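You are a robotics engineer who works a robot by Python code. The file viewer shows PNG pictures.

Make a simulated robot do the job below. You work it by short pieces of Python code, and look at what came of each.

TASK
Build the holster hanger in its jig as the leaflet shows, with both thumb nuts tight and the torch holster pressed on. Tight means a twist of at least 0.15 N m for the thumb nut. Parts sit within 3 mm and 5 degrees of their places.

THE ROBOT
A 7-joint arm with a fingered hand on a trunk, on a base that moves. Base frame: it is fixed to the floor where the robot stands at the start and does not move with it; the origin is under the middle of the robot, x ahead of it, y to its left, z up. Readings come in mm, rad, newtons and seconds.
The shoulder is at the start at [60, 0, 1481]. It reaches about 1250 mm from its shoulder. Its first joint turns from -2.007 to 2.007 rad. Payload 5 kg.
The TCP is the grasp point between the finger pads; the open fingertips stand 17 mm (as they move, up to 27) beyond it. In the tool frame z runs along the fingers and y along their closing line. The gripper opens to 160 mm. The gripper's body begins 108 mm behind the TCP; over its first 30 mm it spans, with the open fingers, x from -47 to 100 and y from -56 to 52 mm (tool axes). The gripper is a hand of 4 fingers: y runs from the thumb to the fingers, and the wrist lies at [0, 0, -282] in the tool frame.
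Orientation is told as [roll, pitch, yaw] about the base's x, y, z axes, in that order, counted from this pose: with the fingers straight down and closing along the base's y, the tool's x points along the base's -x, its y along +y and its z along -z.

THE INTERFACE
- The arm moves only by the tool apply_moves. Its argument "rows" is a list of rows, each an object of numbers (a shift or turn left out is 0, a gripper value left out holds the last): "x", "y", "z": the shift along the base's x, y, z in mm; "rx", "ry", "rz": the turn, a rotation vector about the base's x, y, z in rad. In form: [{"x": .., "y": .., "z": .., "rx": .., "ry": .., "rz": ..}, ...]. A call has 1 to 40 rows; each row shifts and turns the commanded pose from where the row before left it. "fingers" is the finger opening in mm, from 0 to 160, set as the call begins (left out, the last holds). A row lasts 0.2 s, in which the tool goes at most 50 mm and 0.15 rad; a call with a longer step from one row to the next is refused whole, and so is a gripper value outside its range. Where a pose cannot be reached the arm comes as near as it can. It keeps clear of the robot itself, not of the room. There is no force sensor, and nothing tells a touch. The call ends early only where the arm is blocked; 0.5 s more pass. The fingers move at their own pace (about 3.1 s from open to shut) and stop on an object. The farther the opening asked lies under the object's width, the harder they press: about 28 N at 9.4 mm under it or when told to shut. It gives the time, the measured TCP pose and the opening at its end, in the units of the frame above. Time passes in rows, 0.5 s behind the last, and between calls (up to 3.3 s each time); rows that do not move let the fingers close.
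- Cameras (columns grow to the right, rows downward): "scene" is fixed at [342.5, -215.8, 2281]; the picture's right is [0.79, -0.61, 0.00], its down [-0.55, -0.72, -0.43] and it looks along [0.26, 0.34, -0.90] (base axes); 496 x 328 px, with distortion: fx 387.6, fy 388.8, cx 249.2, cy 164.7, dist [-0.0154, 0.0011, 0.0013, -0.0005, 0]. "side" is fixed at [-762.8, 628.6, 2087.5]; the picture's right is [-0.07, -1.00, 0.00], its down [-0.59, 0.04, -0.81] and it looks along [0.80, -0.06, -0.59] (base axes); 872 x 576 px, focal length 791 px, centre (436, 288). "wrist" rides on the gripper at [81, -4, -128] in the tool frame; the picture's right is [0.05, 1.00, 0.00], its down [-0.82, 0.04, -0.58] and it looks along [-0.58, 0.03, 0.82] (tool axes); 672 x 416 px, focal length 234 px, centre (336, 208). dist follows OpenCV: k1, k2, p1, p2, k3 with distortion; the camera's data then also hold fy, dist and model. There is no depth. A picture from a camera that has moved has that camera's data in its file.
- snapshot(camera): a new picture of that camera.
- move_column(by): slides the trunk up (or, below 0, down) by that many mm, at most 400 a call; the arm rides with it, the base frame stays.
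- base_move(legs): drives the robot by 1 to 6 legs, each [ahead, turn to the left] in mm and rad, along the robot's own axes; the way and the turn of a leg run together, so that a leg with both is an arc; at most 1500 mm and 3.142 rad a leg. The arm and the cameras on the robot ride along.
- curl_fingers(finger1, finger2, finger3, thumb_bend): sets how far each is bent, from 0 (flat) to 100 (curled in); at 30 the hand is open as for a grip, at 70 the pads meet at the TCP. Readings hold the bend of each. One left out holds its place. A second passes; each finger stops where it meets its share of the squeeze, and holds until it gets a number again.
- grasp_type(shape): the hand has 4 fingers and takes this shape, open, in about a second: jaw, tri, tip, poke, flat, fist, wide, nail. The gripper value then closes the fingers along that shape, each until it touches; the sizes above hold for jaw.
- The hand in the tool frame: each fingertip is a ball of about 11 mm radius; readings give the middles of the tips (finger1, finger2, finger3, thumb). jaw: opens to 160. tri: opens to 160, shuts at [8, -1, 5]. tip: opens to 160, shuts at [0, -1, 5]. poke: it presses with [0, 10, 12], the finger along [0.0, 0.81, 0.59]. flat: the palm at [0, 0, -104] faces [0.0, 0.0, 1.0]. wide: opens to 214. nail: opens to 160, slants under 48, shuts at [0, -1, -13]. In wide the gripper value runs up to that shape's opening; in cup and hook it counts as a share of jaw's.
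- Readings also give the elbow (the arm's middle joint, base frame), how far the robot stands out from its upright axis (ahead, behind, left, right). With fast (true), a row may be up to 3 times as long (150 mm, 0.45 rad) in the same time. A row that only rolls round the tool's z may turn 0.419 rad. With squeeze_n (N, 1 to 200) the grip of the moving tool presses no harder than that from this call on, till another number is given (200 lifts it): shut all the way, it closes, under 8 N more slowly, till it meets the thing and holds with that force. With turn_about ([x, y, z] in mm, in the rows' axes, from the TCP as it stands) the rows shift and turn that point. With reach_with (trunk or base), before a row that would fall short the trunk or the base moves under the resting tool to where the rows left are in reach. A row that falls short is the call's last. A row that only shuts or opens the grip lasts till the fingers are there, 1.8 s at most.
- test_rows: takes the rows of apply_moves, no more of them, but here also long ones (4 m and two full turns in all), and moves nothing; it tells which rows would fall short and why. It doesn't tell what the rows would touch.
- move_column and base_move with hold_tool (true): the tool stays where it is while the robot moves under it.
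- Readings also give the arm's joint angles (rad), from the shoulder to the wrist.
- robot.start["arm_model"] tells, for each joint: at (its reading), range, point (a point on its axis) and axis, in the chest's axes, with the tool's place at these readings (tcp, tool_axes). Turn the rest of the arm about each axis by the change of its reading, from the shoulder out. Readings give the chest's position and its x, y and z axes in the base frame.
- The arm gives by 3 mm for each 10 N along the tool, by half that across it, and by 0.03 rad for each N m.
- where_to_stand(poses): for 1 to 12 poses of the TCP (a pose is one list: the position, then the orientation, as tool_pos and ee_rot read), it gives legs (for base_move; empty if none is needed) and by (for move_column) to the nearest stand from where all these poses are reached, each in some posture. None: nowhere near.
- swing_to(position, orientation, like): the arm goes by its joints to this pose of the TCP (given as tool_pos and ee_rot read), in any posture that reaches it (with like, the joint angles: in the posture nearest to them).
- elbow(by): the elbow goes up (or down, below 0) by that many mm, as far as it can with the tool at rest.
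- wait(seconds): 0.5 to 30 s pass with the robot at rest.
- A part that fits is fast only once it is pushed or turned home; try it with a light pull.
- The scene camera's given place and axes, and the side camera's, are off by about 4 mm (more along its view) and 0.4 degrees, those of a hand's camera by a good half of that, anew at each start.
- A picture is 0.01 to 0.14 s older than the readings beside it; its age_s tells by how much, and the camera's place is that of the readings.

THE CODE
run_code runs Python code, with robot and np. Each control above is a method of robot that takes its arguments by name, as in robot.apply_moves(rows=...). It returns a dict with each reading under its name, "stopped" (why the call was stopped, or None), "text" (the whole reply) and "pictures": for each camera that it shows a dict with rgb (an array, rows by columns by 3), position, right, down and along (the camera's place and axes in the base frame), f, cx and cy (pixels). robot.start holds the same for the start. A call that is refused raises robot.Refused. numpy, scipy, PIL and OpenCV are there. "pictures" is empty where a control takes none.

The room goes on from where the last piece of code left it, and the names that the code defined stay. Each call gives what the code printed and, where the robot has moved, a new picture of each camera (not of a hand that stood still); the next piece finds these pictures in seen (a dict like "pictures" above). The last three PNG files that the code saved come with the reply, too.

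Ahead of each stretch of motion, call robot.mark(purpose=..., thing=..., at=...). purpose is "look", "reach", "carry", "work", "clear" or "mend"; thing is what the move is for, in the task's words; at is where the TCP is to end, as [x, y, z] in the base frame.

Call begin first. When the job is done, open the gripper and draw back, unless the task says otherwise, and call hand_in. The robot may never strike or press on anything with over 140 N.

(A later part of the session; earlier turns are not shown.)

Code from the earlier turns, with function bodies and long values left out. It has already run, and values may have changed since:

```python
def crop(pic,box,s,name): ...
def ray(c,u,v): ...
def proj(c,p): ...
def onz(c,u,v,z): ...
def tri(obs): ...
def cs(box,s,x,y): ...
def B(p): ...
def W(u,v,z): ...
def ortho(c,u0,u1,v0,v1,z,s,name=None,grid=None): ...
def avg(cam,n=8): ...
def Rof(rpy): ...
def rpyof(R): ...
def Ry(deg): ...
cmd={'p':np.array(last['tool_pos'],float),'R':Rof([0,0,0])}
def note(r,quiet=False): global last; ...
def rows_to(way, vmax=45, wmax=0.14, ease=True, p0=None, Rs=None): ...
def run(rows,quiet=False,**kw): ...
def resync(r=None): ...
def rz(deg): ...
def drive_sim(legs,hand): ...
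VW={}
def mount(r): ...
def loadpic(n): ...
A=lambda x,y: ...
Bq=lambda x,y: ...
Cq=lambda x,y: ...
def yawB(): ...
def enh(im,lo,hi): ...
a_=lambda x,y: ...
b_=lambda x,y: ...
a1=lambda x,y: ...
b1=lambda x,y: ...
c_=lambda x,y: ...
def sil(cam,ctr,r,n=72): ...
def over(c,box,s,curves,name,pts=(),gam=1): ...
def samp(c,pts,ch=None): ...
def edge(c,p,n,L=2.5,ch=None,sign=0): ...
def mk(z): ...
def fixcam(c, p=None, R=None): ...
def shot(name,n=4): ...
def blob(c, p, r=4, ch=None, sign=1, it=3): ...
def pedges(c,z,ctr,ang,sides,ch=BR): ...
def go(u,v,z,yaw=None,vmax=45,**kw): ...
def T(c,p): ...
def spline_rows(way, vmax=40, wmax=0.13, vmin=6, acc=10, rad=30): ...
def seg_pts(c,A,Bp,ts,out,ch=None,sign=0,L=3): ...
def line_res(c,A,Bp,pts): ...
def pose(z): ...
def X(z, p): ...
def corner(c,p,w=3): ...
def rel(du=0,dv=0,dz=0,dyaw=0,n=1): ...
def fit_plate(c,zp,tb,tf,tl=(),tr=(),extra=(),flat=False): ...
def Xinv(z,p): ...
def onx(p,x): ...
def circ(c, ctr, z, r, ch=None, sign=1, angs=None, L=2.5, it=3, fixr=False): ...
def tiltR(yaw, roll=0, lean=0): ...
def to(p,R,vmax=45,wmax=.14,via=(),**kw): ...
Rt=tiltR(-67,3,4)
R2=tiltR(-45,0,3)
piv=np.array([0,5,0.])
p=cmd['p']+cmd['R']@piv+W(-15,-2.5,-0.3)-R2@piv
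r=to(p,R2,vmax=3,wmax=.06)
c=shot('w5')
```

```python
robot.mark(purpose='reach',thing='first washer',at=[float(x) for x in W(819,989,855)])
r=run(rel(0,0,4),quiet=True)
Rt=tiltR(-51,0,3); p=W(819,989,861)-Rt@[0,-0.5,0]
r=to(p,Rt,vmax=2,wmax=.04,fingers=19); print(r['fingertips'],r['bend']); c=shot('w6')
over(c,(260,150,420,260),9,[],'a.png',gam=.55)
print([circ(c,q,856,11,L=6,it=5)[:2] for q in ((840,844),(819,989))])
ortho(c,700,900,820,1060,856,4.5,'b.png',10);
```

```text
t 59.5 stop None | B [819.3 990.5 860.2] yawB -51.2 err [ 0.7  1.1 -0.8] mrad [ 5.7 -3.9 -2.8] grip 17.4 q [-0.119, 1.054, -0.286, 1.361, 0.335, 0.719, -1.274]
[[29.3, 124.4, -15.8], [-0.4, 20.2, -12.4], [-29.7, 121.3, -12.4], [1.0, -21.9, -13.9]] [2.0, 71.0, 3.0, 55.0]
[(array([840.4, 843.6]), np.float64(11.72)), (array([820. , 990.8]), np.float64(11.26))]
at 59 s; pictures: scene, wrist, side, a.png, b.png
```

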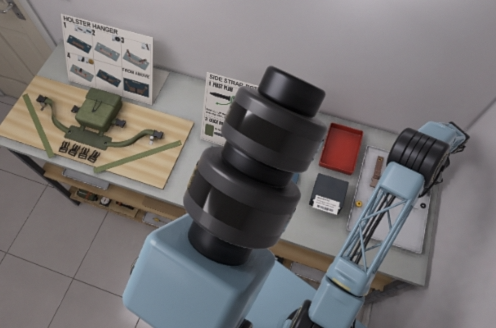

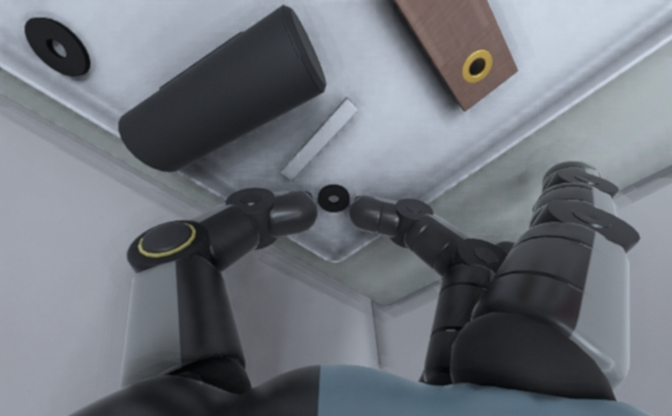

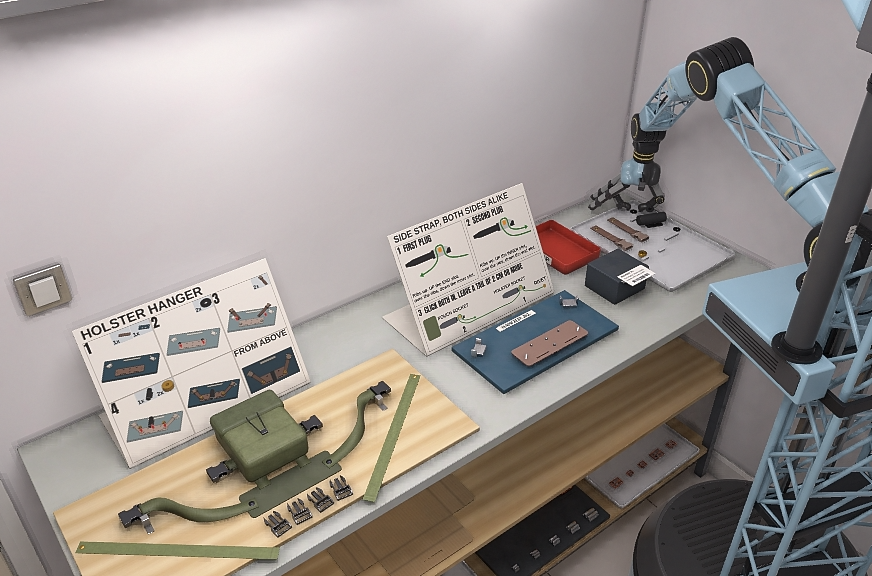

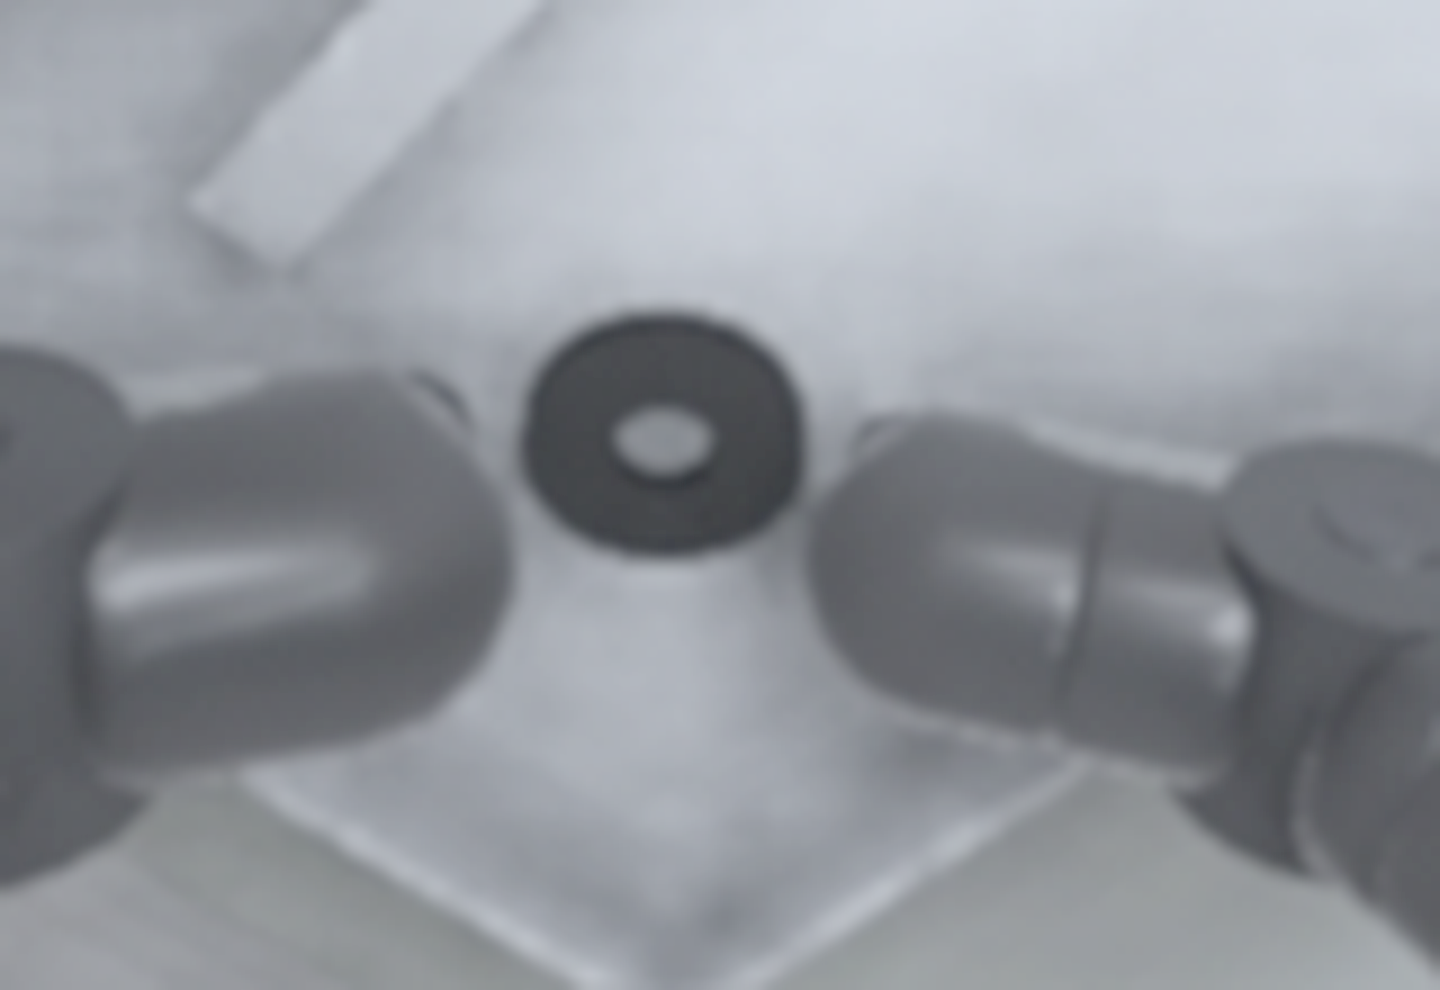

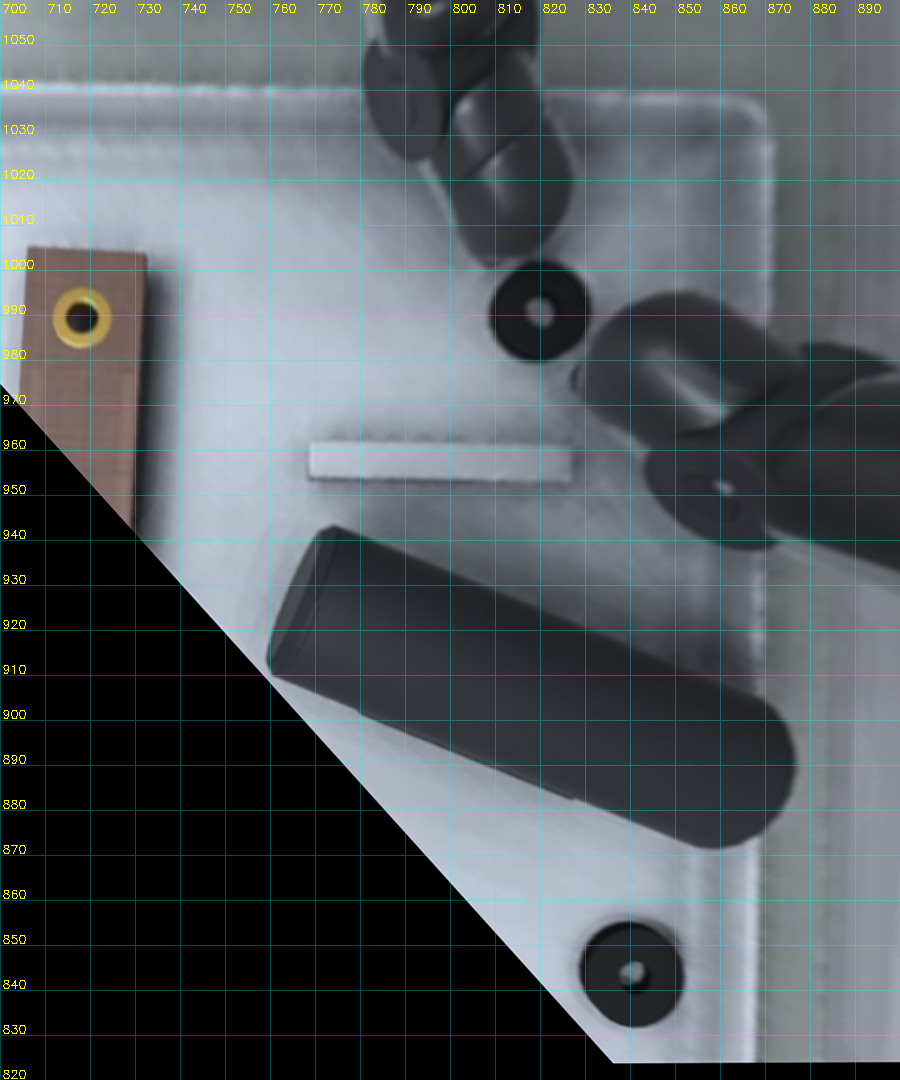

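```python
p=W(820,990.8,852.6)-Rt@[0,-0.5,0]
r=run(rows_to([(p,rz(0))],vmax=3,ease=False)); print(r['fingertips'],r['bend']); c=shot('w7')
over(c,(260,150,420,260),9,[],'a.png',gam=.55)
print([circ(c,q,856,11,L=6,it=5)[:2] for q in ((840,844),)],circ(c,(820,990.8),856,11,angs=np.r_[180:260:10,0:80:10]))
```

```text
t 60.5 stop None | B [819.7 992.  856.4] yawB -50.8 err [0.  0.8 3.8] mrad [14.1  1.6  3.8] grip 20.4 q [-0.106, 1.059, -0.274, 1.36, 0.34, 0.709, -1.286]
[[29.3, 124.4, -15.8], [0.3, 18.6, -13.2], [-29.7, 121.3, -12.4], [0.0, -23.7, -12.9]] [2.0, 71.0, 3.0, 55.0]
[(array([838.2, 846.8]), np.float64(11.52))] (array([817.6, 989.3]), np.float64(11.07), 0.06)
at 60 s; pictures: scene, wrist, side, a.png
```

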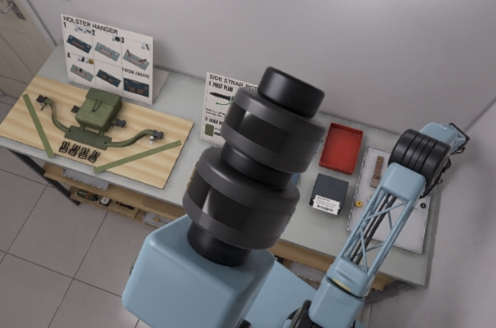

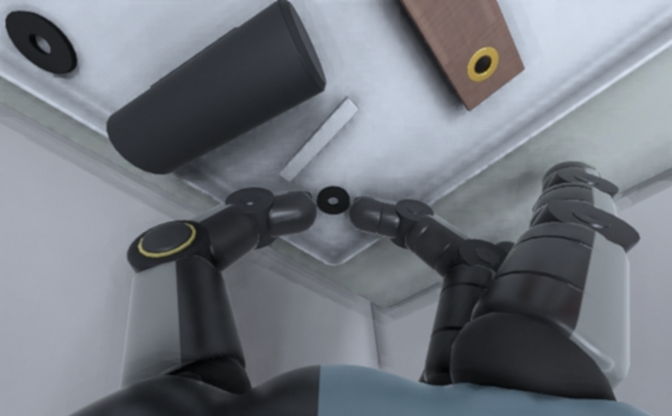

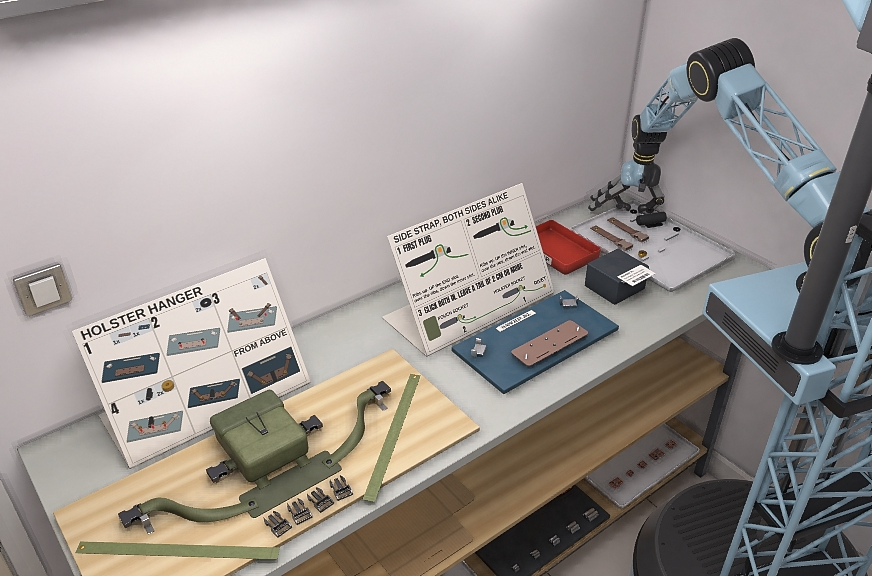

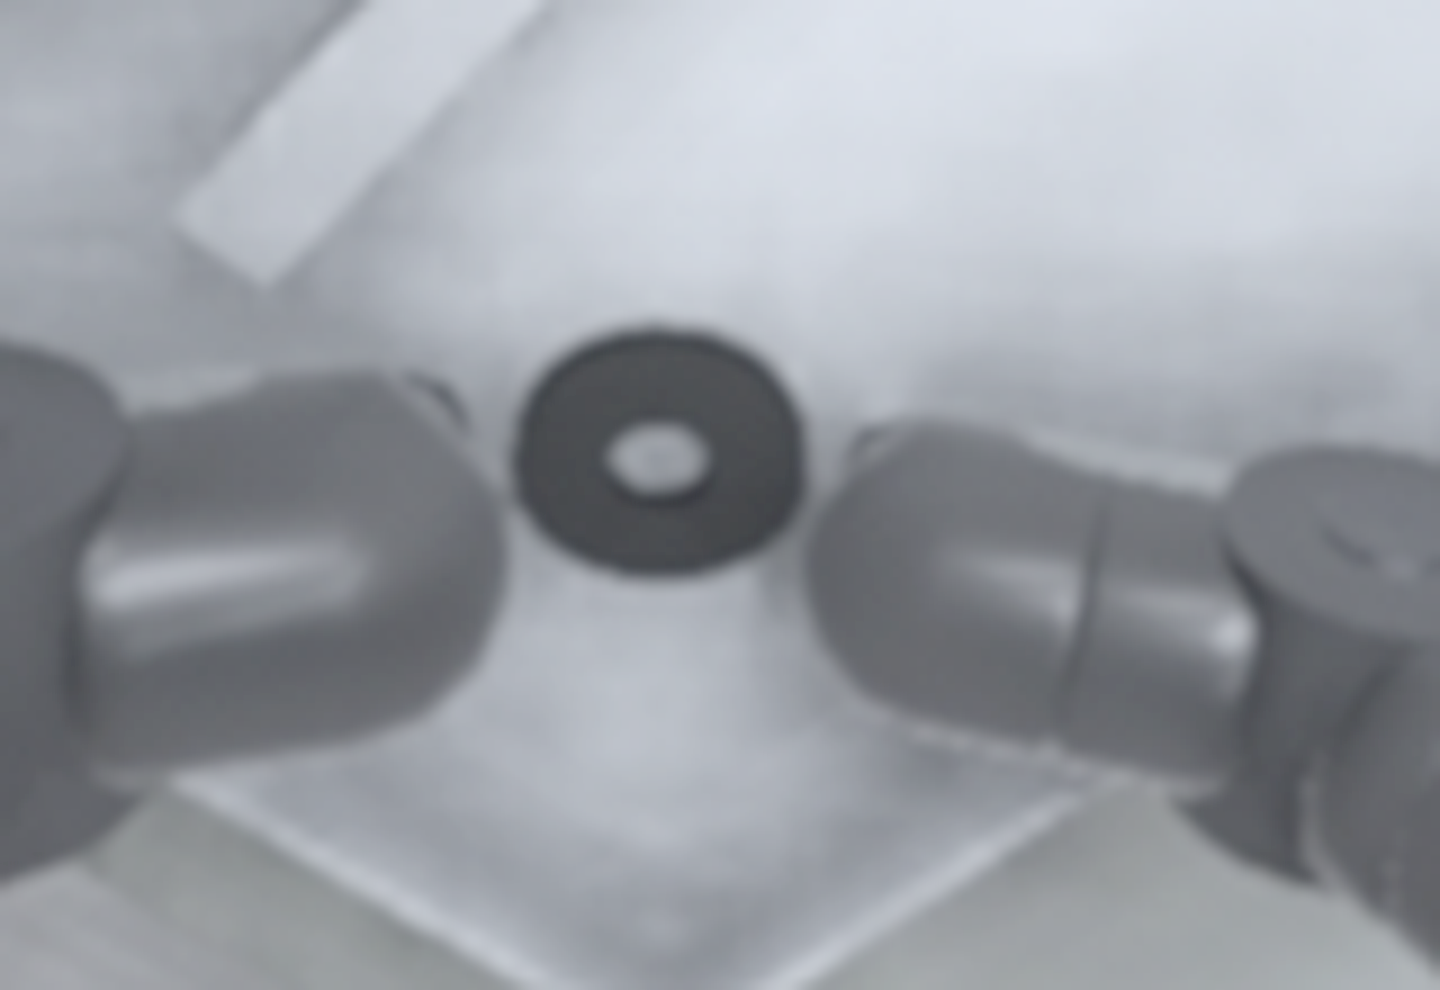

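```python
robot.mark(purpose='mend',thing='first washer (slide it clear of the rims)',at=[float(x) for x in W(796,991,854)])
r=run(rel(0.6,-0.8,1.4)+rel(n=2),fingers=5,squeeze_n=5); print(r['fingertips'],r['bend'])
R2=tiltR(-44,0,2); p=cmd['p']+W(-25,1.5,-0.4)
r=to(p,R2,vmax=4,wmax=.06); print(r['fingertips'],r['bend']); c=shot('w8')
over(c,(260,150,420,260),9,[],'a.png',gam=.55)
```

```text
t 61.6 stop None | B [820.4 991.6 852.9] yawB -50.8 err [ 0.1  1.2 -1.1] mrad [-1.  -0.4  3.1] grip 7.5 q [-0.112, 1.068, -0.283, 1.349, 0.333, 0.723, -1.278]
[[29.7, 117.0, -8.7], [-0.7, 11.1, -14.2], [-29.8, 116.4, -7.7], [-0.2, -15.0, -14.8]] [9.0, 75.0, 9.0, 87.0]
t 63.4 stop None | B [797.2 992.2 855.1] yawB -44.2 err [1.9 0.3 1.5] mrad [ 7.2 -1.4 -2.9] grip 4.9 q [-0.115, 1.054, -0.246, 1.363, 0.3, 0.721, -1.351]
[[31.0, 124.8, -15.4], [0.3, 12.7, -11.8], [-29.7, 125.6, -14.8], [0.2, -15.6, -13.6]] [1.0, 73.0, 1.0, 60.0]
at 63 s; pictures: scene, wrist, side, a.png
```

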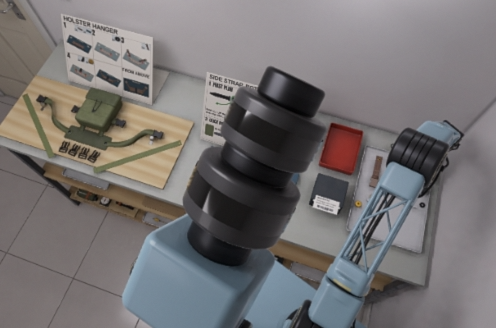

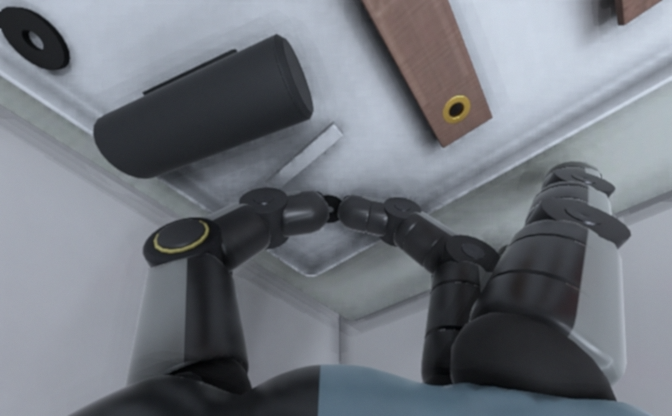

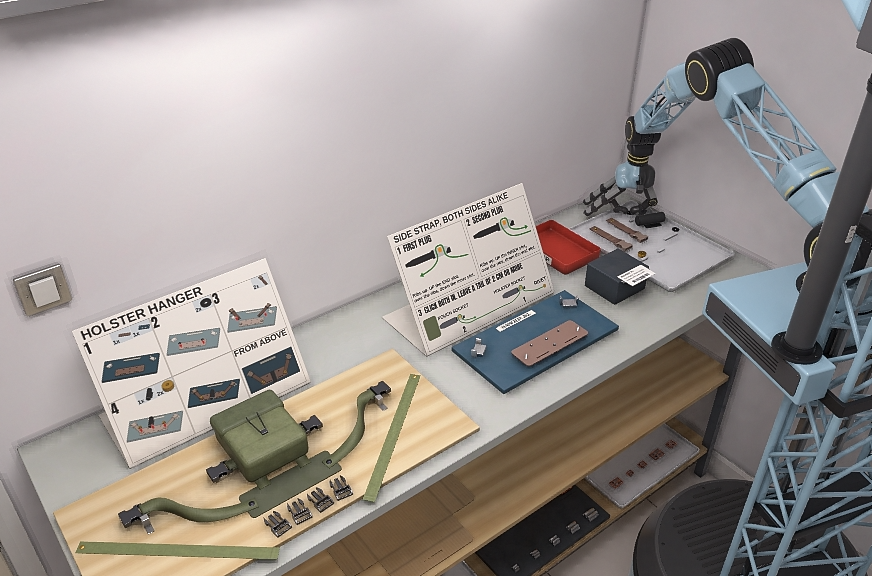

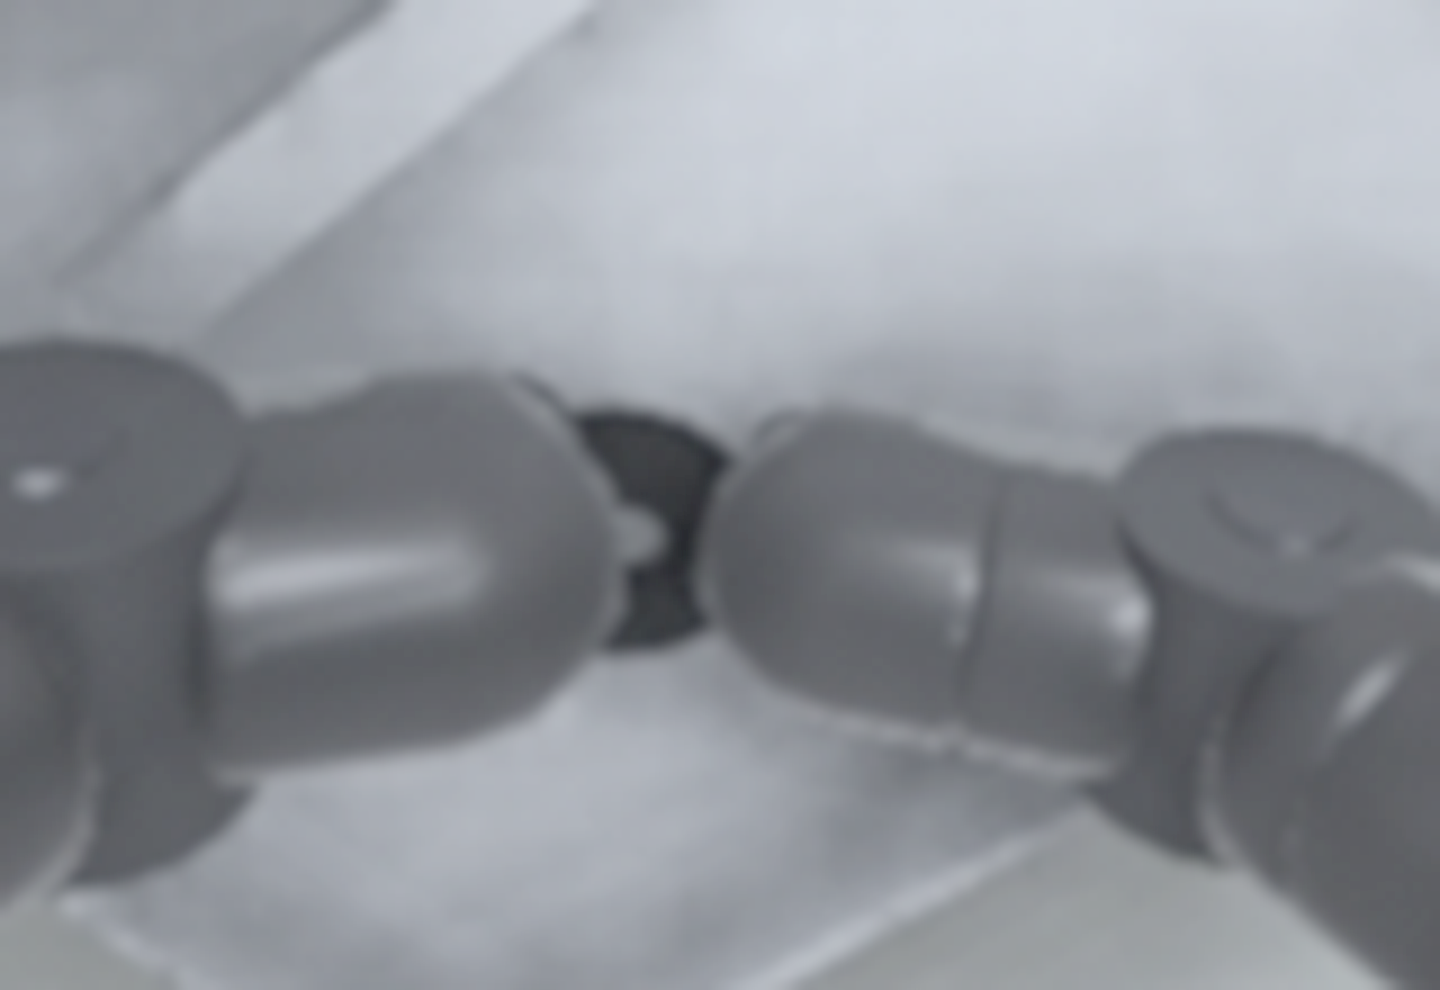

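```python
r=run(rel(-7.5,-1,0,n=2),quiet=True)
robot.mark(purpose='reach',thing='first washer',at=[float(x) for x in W(796,992,853)])
r=run(rel(0,0,5),quiet=True)
Rt=tiltR(-24,0.5,0); p=W(796,992,868)
r=to(p,Rt,vmax=6,wmax=.1,via=[(cmd['p']+[0,0,11],0)],fingers=19); print(r['fingertips'],r['bend']); c=shot('w9')
print([circ(c,q,856,11,L=7,it=5)[:2] for q in ((796,992),)])
ortho(c,640,900,880,1080,856,5,'b.png',10);
```

```text
t 66.6 stop None | B [795.7 993.  867.1] yawB -24.0 err [-0.3  1.  -0.9] mrad [ 3.2  2.2 -0.1] grip 17.0 q [-0.056, 1.042, -0.162, 1.33, 0.218, 0.785, -1.656]
[[31.0, 124.8, -15.4], [0.4, 19.6, -10.8], [-29.7, 125.6, -14.8], [-0.2, -21.9, -13.7]] [1.0, 71.0, 1.0, 56.0]
[(array([794.4, 995.1]), np.float64(11.21))]
at 67 s; pictures: scene, wrist, side, b.png
```

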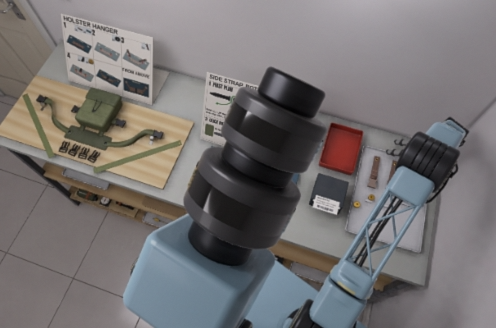

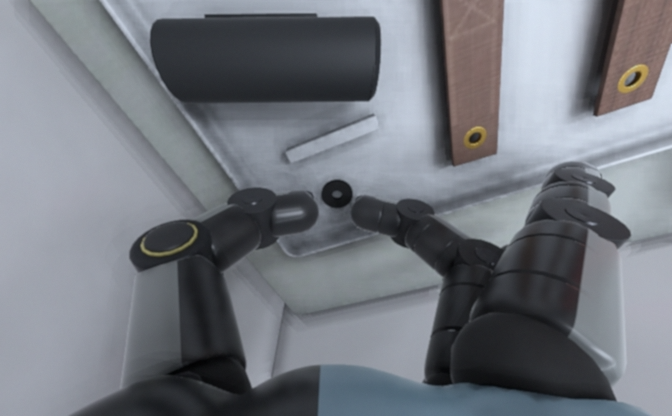

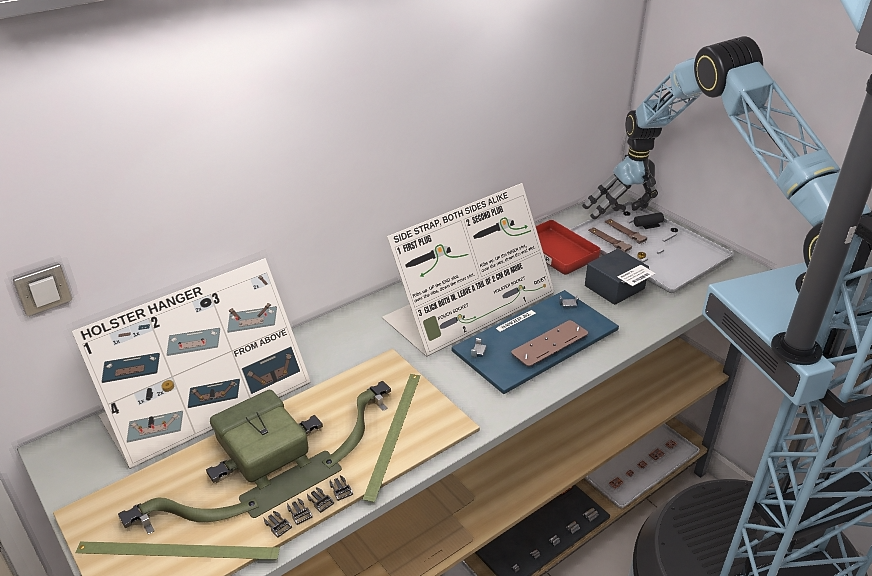

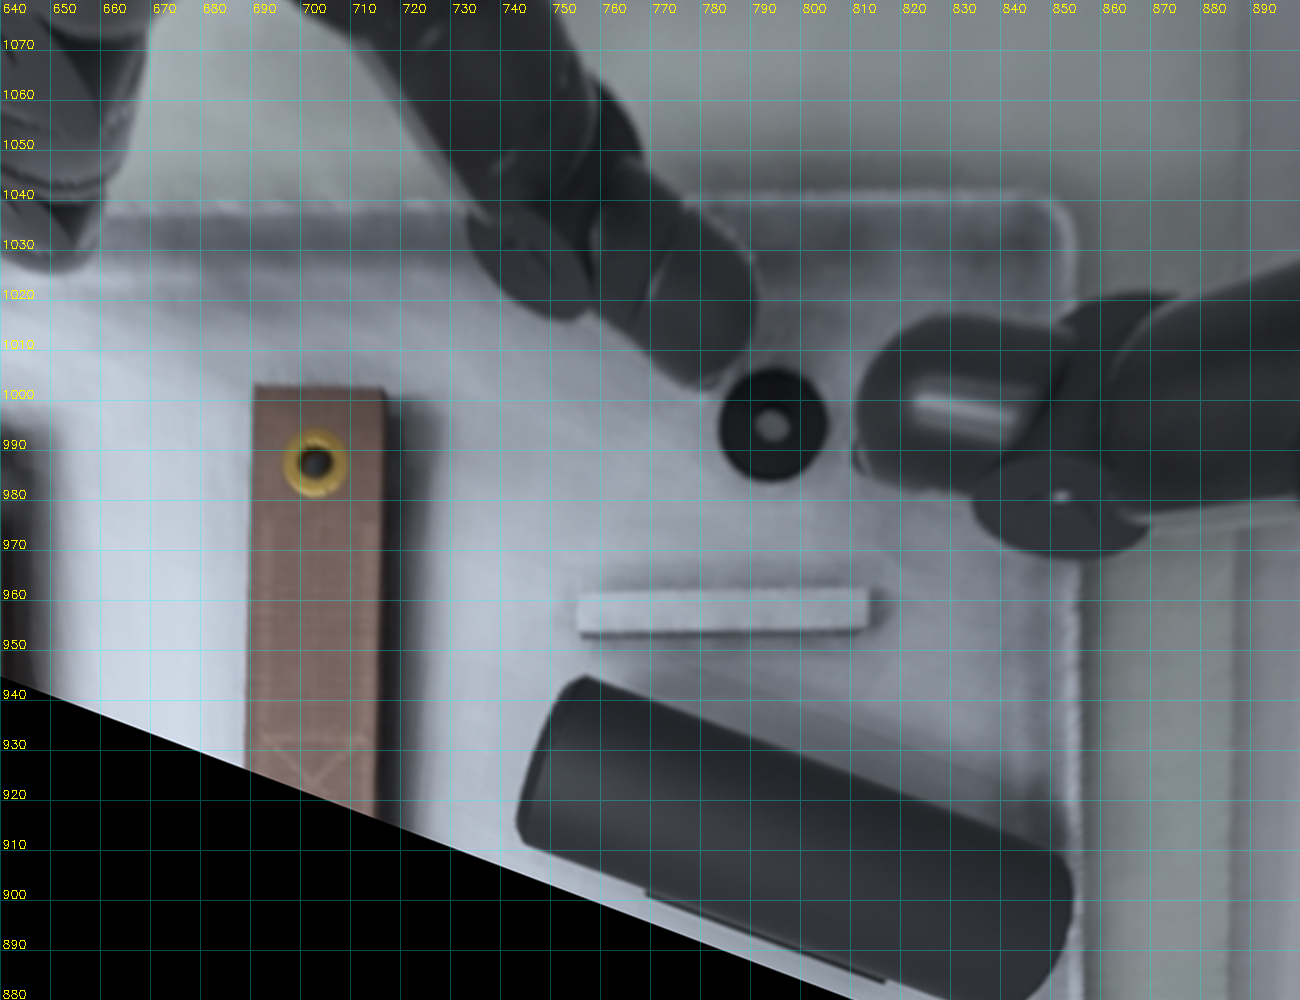

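```python
robot.mark(purpose='mend',thing='first washer (slide it clear of the rims)',at=[float(x) for x in W(762,998,857)])
Rt=tiltR(-22,5,0); tb=np.array([0,-21,-1.3]); p=W(794.4,995.1,857.1)-Rt@tb
r=to(p,Rt,vmax=6,wmax=.06,via=[(p+[0,0,6],1)]); print(r['fingertips'],r['bend']); c=shot('w10')
over(c,(230,120,420,260),8,[],'a.png',gam=.55)
```

```text
t 68.4 stop None | B [ 775.  1003.9  855.5] yawB -22.2 err [ 0.1  0.9 -2.1] mrad [ 1.5 -4.2 -4. ] grip 18.0 q [-0.021, 1.054, -0.099, 1.323, 0.244, 0.775, -1.709]
[[31.0, 124.8, -15.4], [0.4, 19.6, -10.8], [-29.7, 125.6, -14.8], [-0.2, -21.9, -13.7]] [1.0, 71.0, 1.0, 56.0]
at 68 s; pictures: scene, wrist, side, a.png
```

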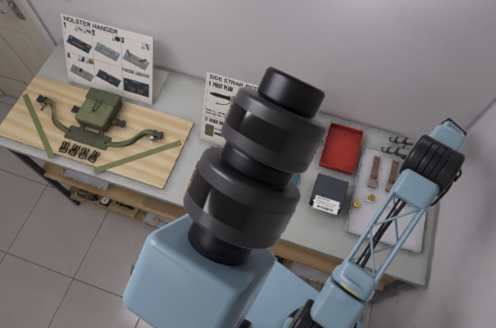

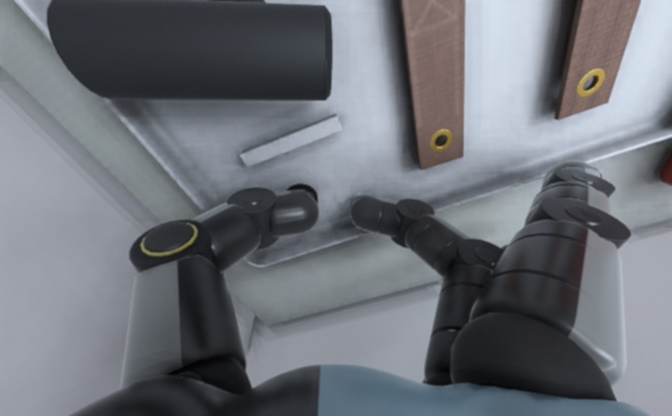

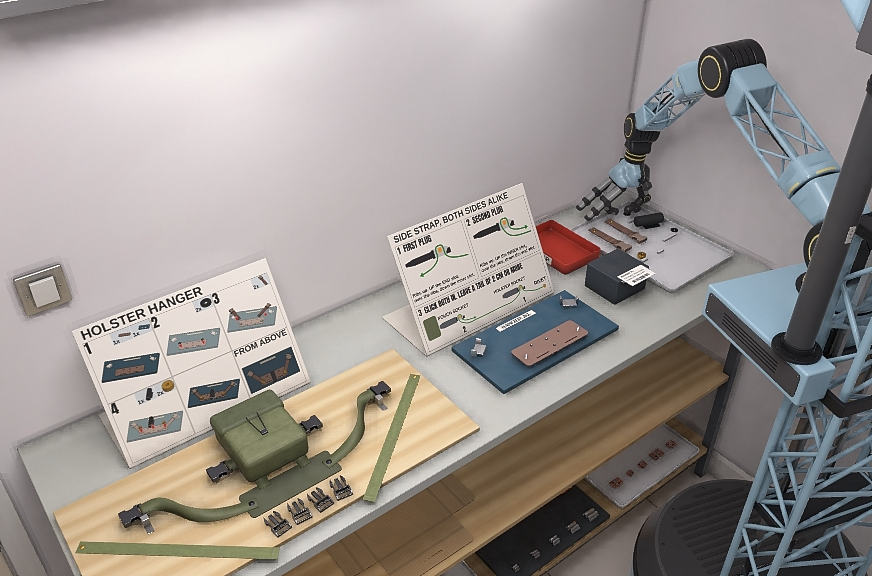

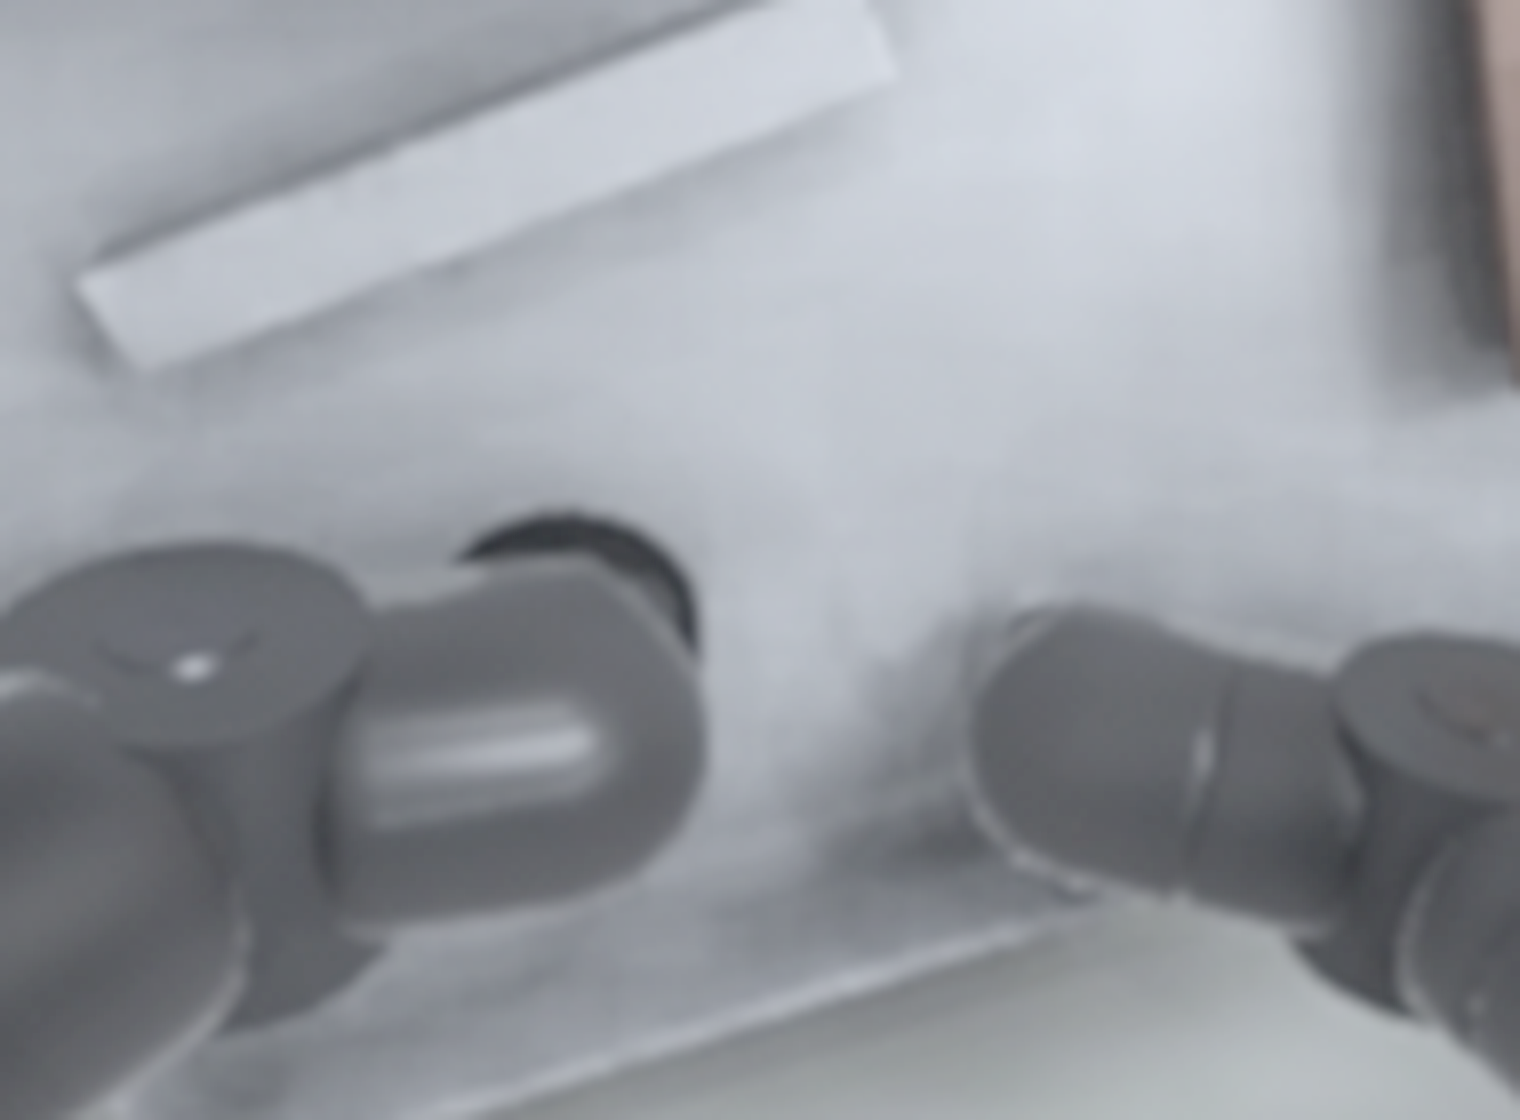

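```python
w9=fixcam(VW['w9']); YB=[-.5,-.5,1]
def feats(cc):
    e2=circ(cc,(703,987.5),865,6.2,ch=YB,sign=1,L=5,it=4,fixr=False); e1=circ(cc,(633,985),865,6.2,ch=YB,sign=1,L=7,it=5)
    return e1,e2
for cc in (w9,c):
    print(feats(cc))
    print([B(onz(cc,*corner(cc,proj(cc,W(*q,861.5))[0],3),861.5))[:2] for q in ((756.5,959),(812,961),(812,953.5))])
a=circ(c,(794.4,995.1),854.5,10.8,angs=np.r_[200:275:8],fixr=True); print(a,T(c,W(*a[0],854.5)))
a=circ(w9,(794.4,995.1),854.5,10.8,angs=np.r_[200:275:8],fixr=True); print(a)
```

```text
((array([633.3, 979.8]), np.float64(6.13), 0.09), (array([702.6, 990.2]), np.float64(7.76), 1.22))
[array([756. , 958.9]), array([811.7, 960.2]), array([811.3, 952.9])]
((array([633.2, 980. ]), np.float64(6.14), 0.08), (array([702.9, 990.2]), np.float64(8.02), 1.31))
[array([756.5, 959. ]), array([812., 961.]), array([811.2, 953.5])]
(array([794.1, 995.1]), 10.8, 0.04) [  0.1 -20.9   1.4]
(array([794.5, 995.1]), 10.8, 0.05)
at 68 s; pictures: none, as the robot has not moved
```

```python
r=run(rel(0,0,-0.8)+rel(-6,-1.7,0,n=2)); c=shot('w11')
a=circ(c,(791,994),854.5,10.8,angs=np.r_[200:275:8],fixr=True,L=7,it=5); print(a,T(c,W(*a[0],854.5)),feats(c)[0])
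over(c,(230,120,420,260),8,[],'a.png',gam=.55)
```

```text
t 69.4 stop None | B [ 768.8 1001.3  857.5] yawB -22.2 err [-0.1  0.1  0.7] mrad [ 0.8 -6.  -4. ] grip 19.1 q [-0.028, 1.049, -0.098, 1.337, 0.243, 0.764, -1.703]
(array([790.6, 993.2]), 10.8, 0.04) [ -0.7 -23.3   0.4] (array([633.5, 980.2]), np.float64(6.1), 0.1)
at 69 s; pictures: scene, wrist, side, a.png
```

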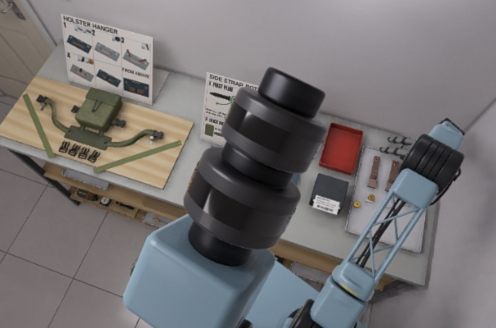

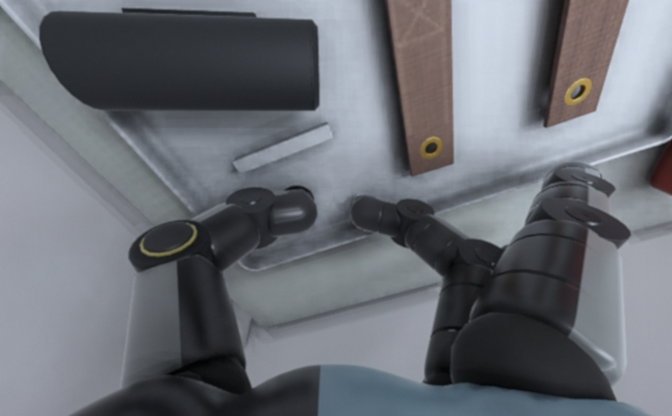

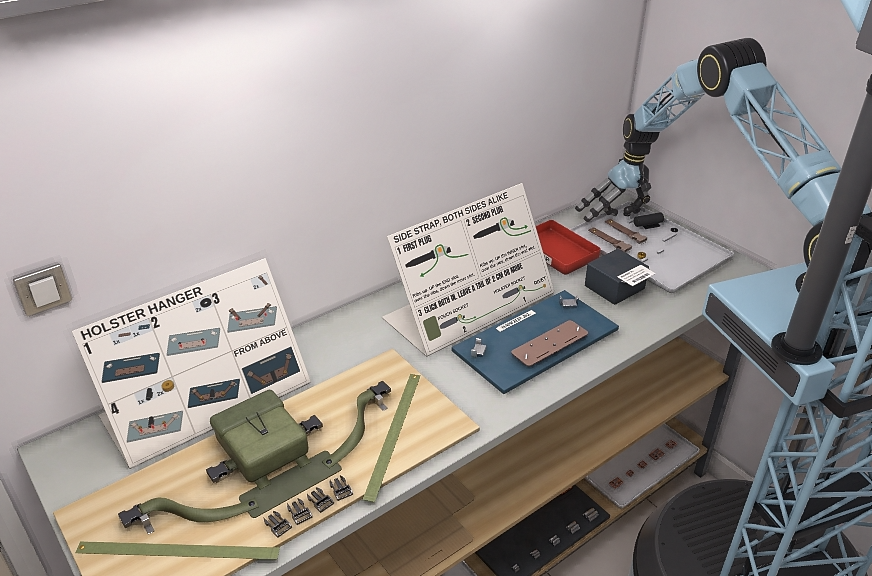

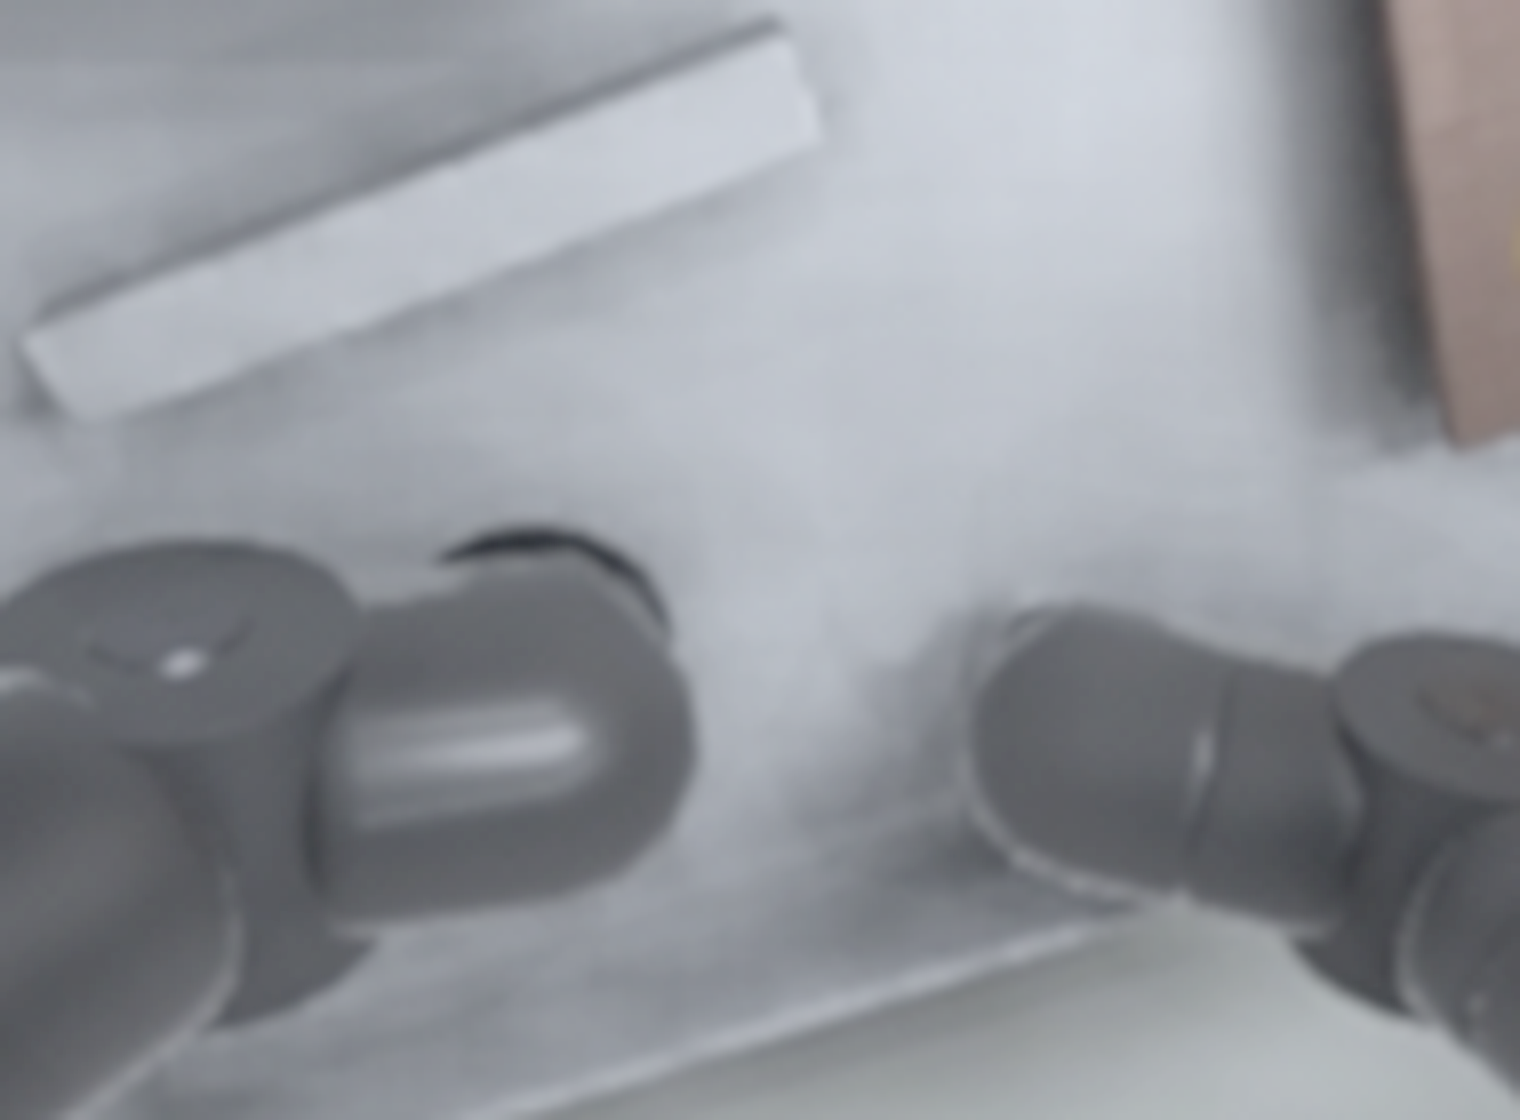

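```python
r=run(rel(-9.3,-1.8,0,n=3),quiet=True)
robot.mark(purpose='reach',thing='first washer',at=[float(x) for x in W(782,991.5,853)])
Rt=tiltR(-22.5,0.7,0); p=W(781.6,991.6,863)
r=to(p,Rt,vmax=7,wmax=.06,via=[(cmd['p']+[0,0,6],0)]); print(r['fingertips'],r['bend']); c=shot('w12')
print([circ(c,q,856,11,L=7,it=5)[:2] for q in ((782,991.5),)],feats(c)[0])
ortho(c,620,880,900,1080,856,5,'b.png',10);
```

```text
t 72.2 stop None | B [782.1 993.3 862.1] yawB -22.3 err [ 0.5  1.7 -0.9] mrad [3.3 2.7 3.7] grip 19.0 q [-0.072, 1.04, -0.162, 1.349, 0.225, 0.766, -1.679]
[[31.0, 124.8, -15.4], [0.4, 19.6, -10.8], [-29.7, 125.6, -14.8], [-0.2, -22.8, -13.8]] [1.0, 71.0, 1.0, 56.0]
[(array([780.9, 990.3]), np.float64(11.24))] (array([631.2, 987.8]), np.float64(6.03), 1.82)
at 72 s; pictures: scene, wrist, side, b.png
```

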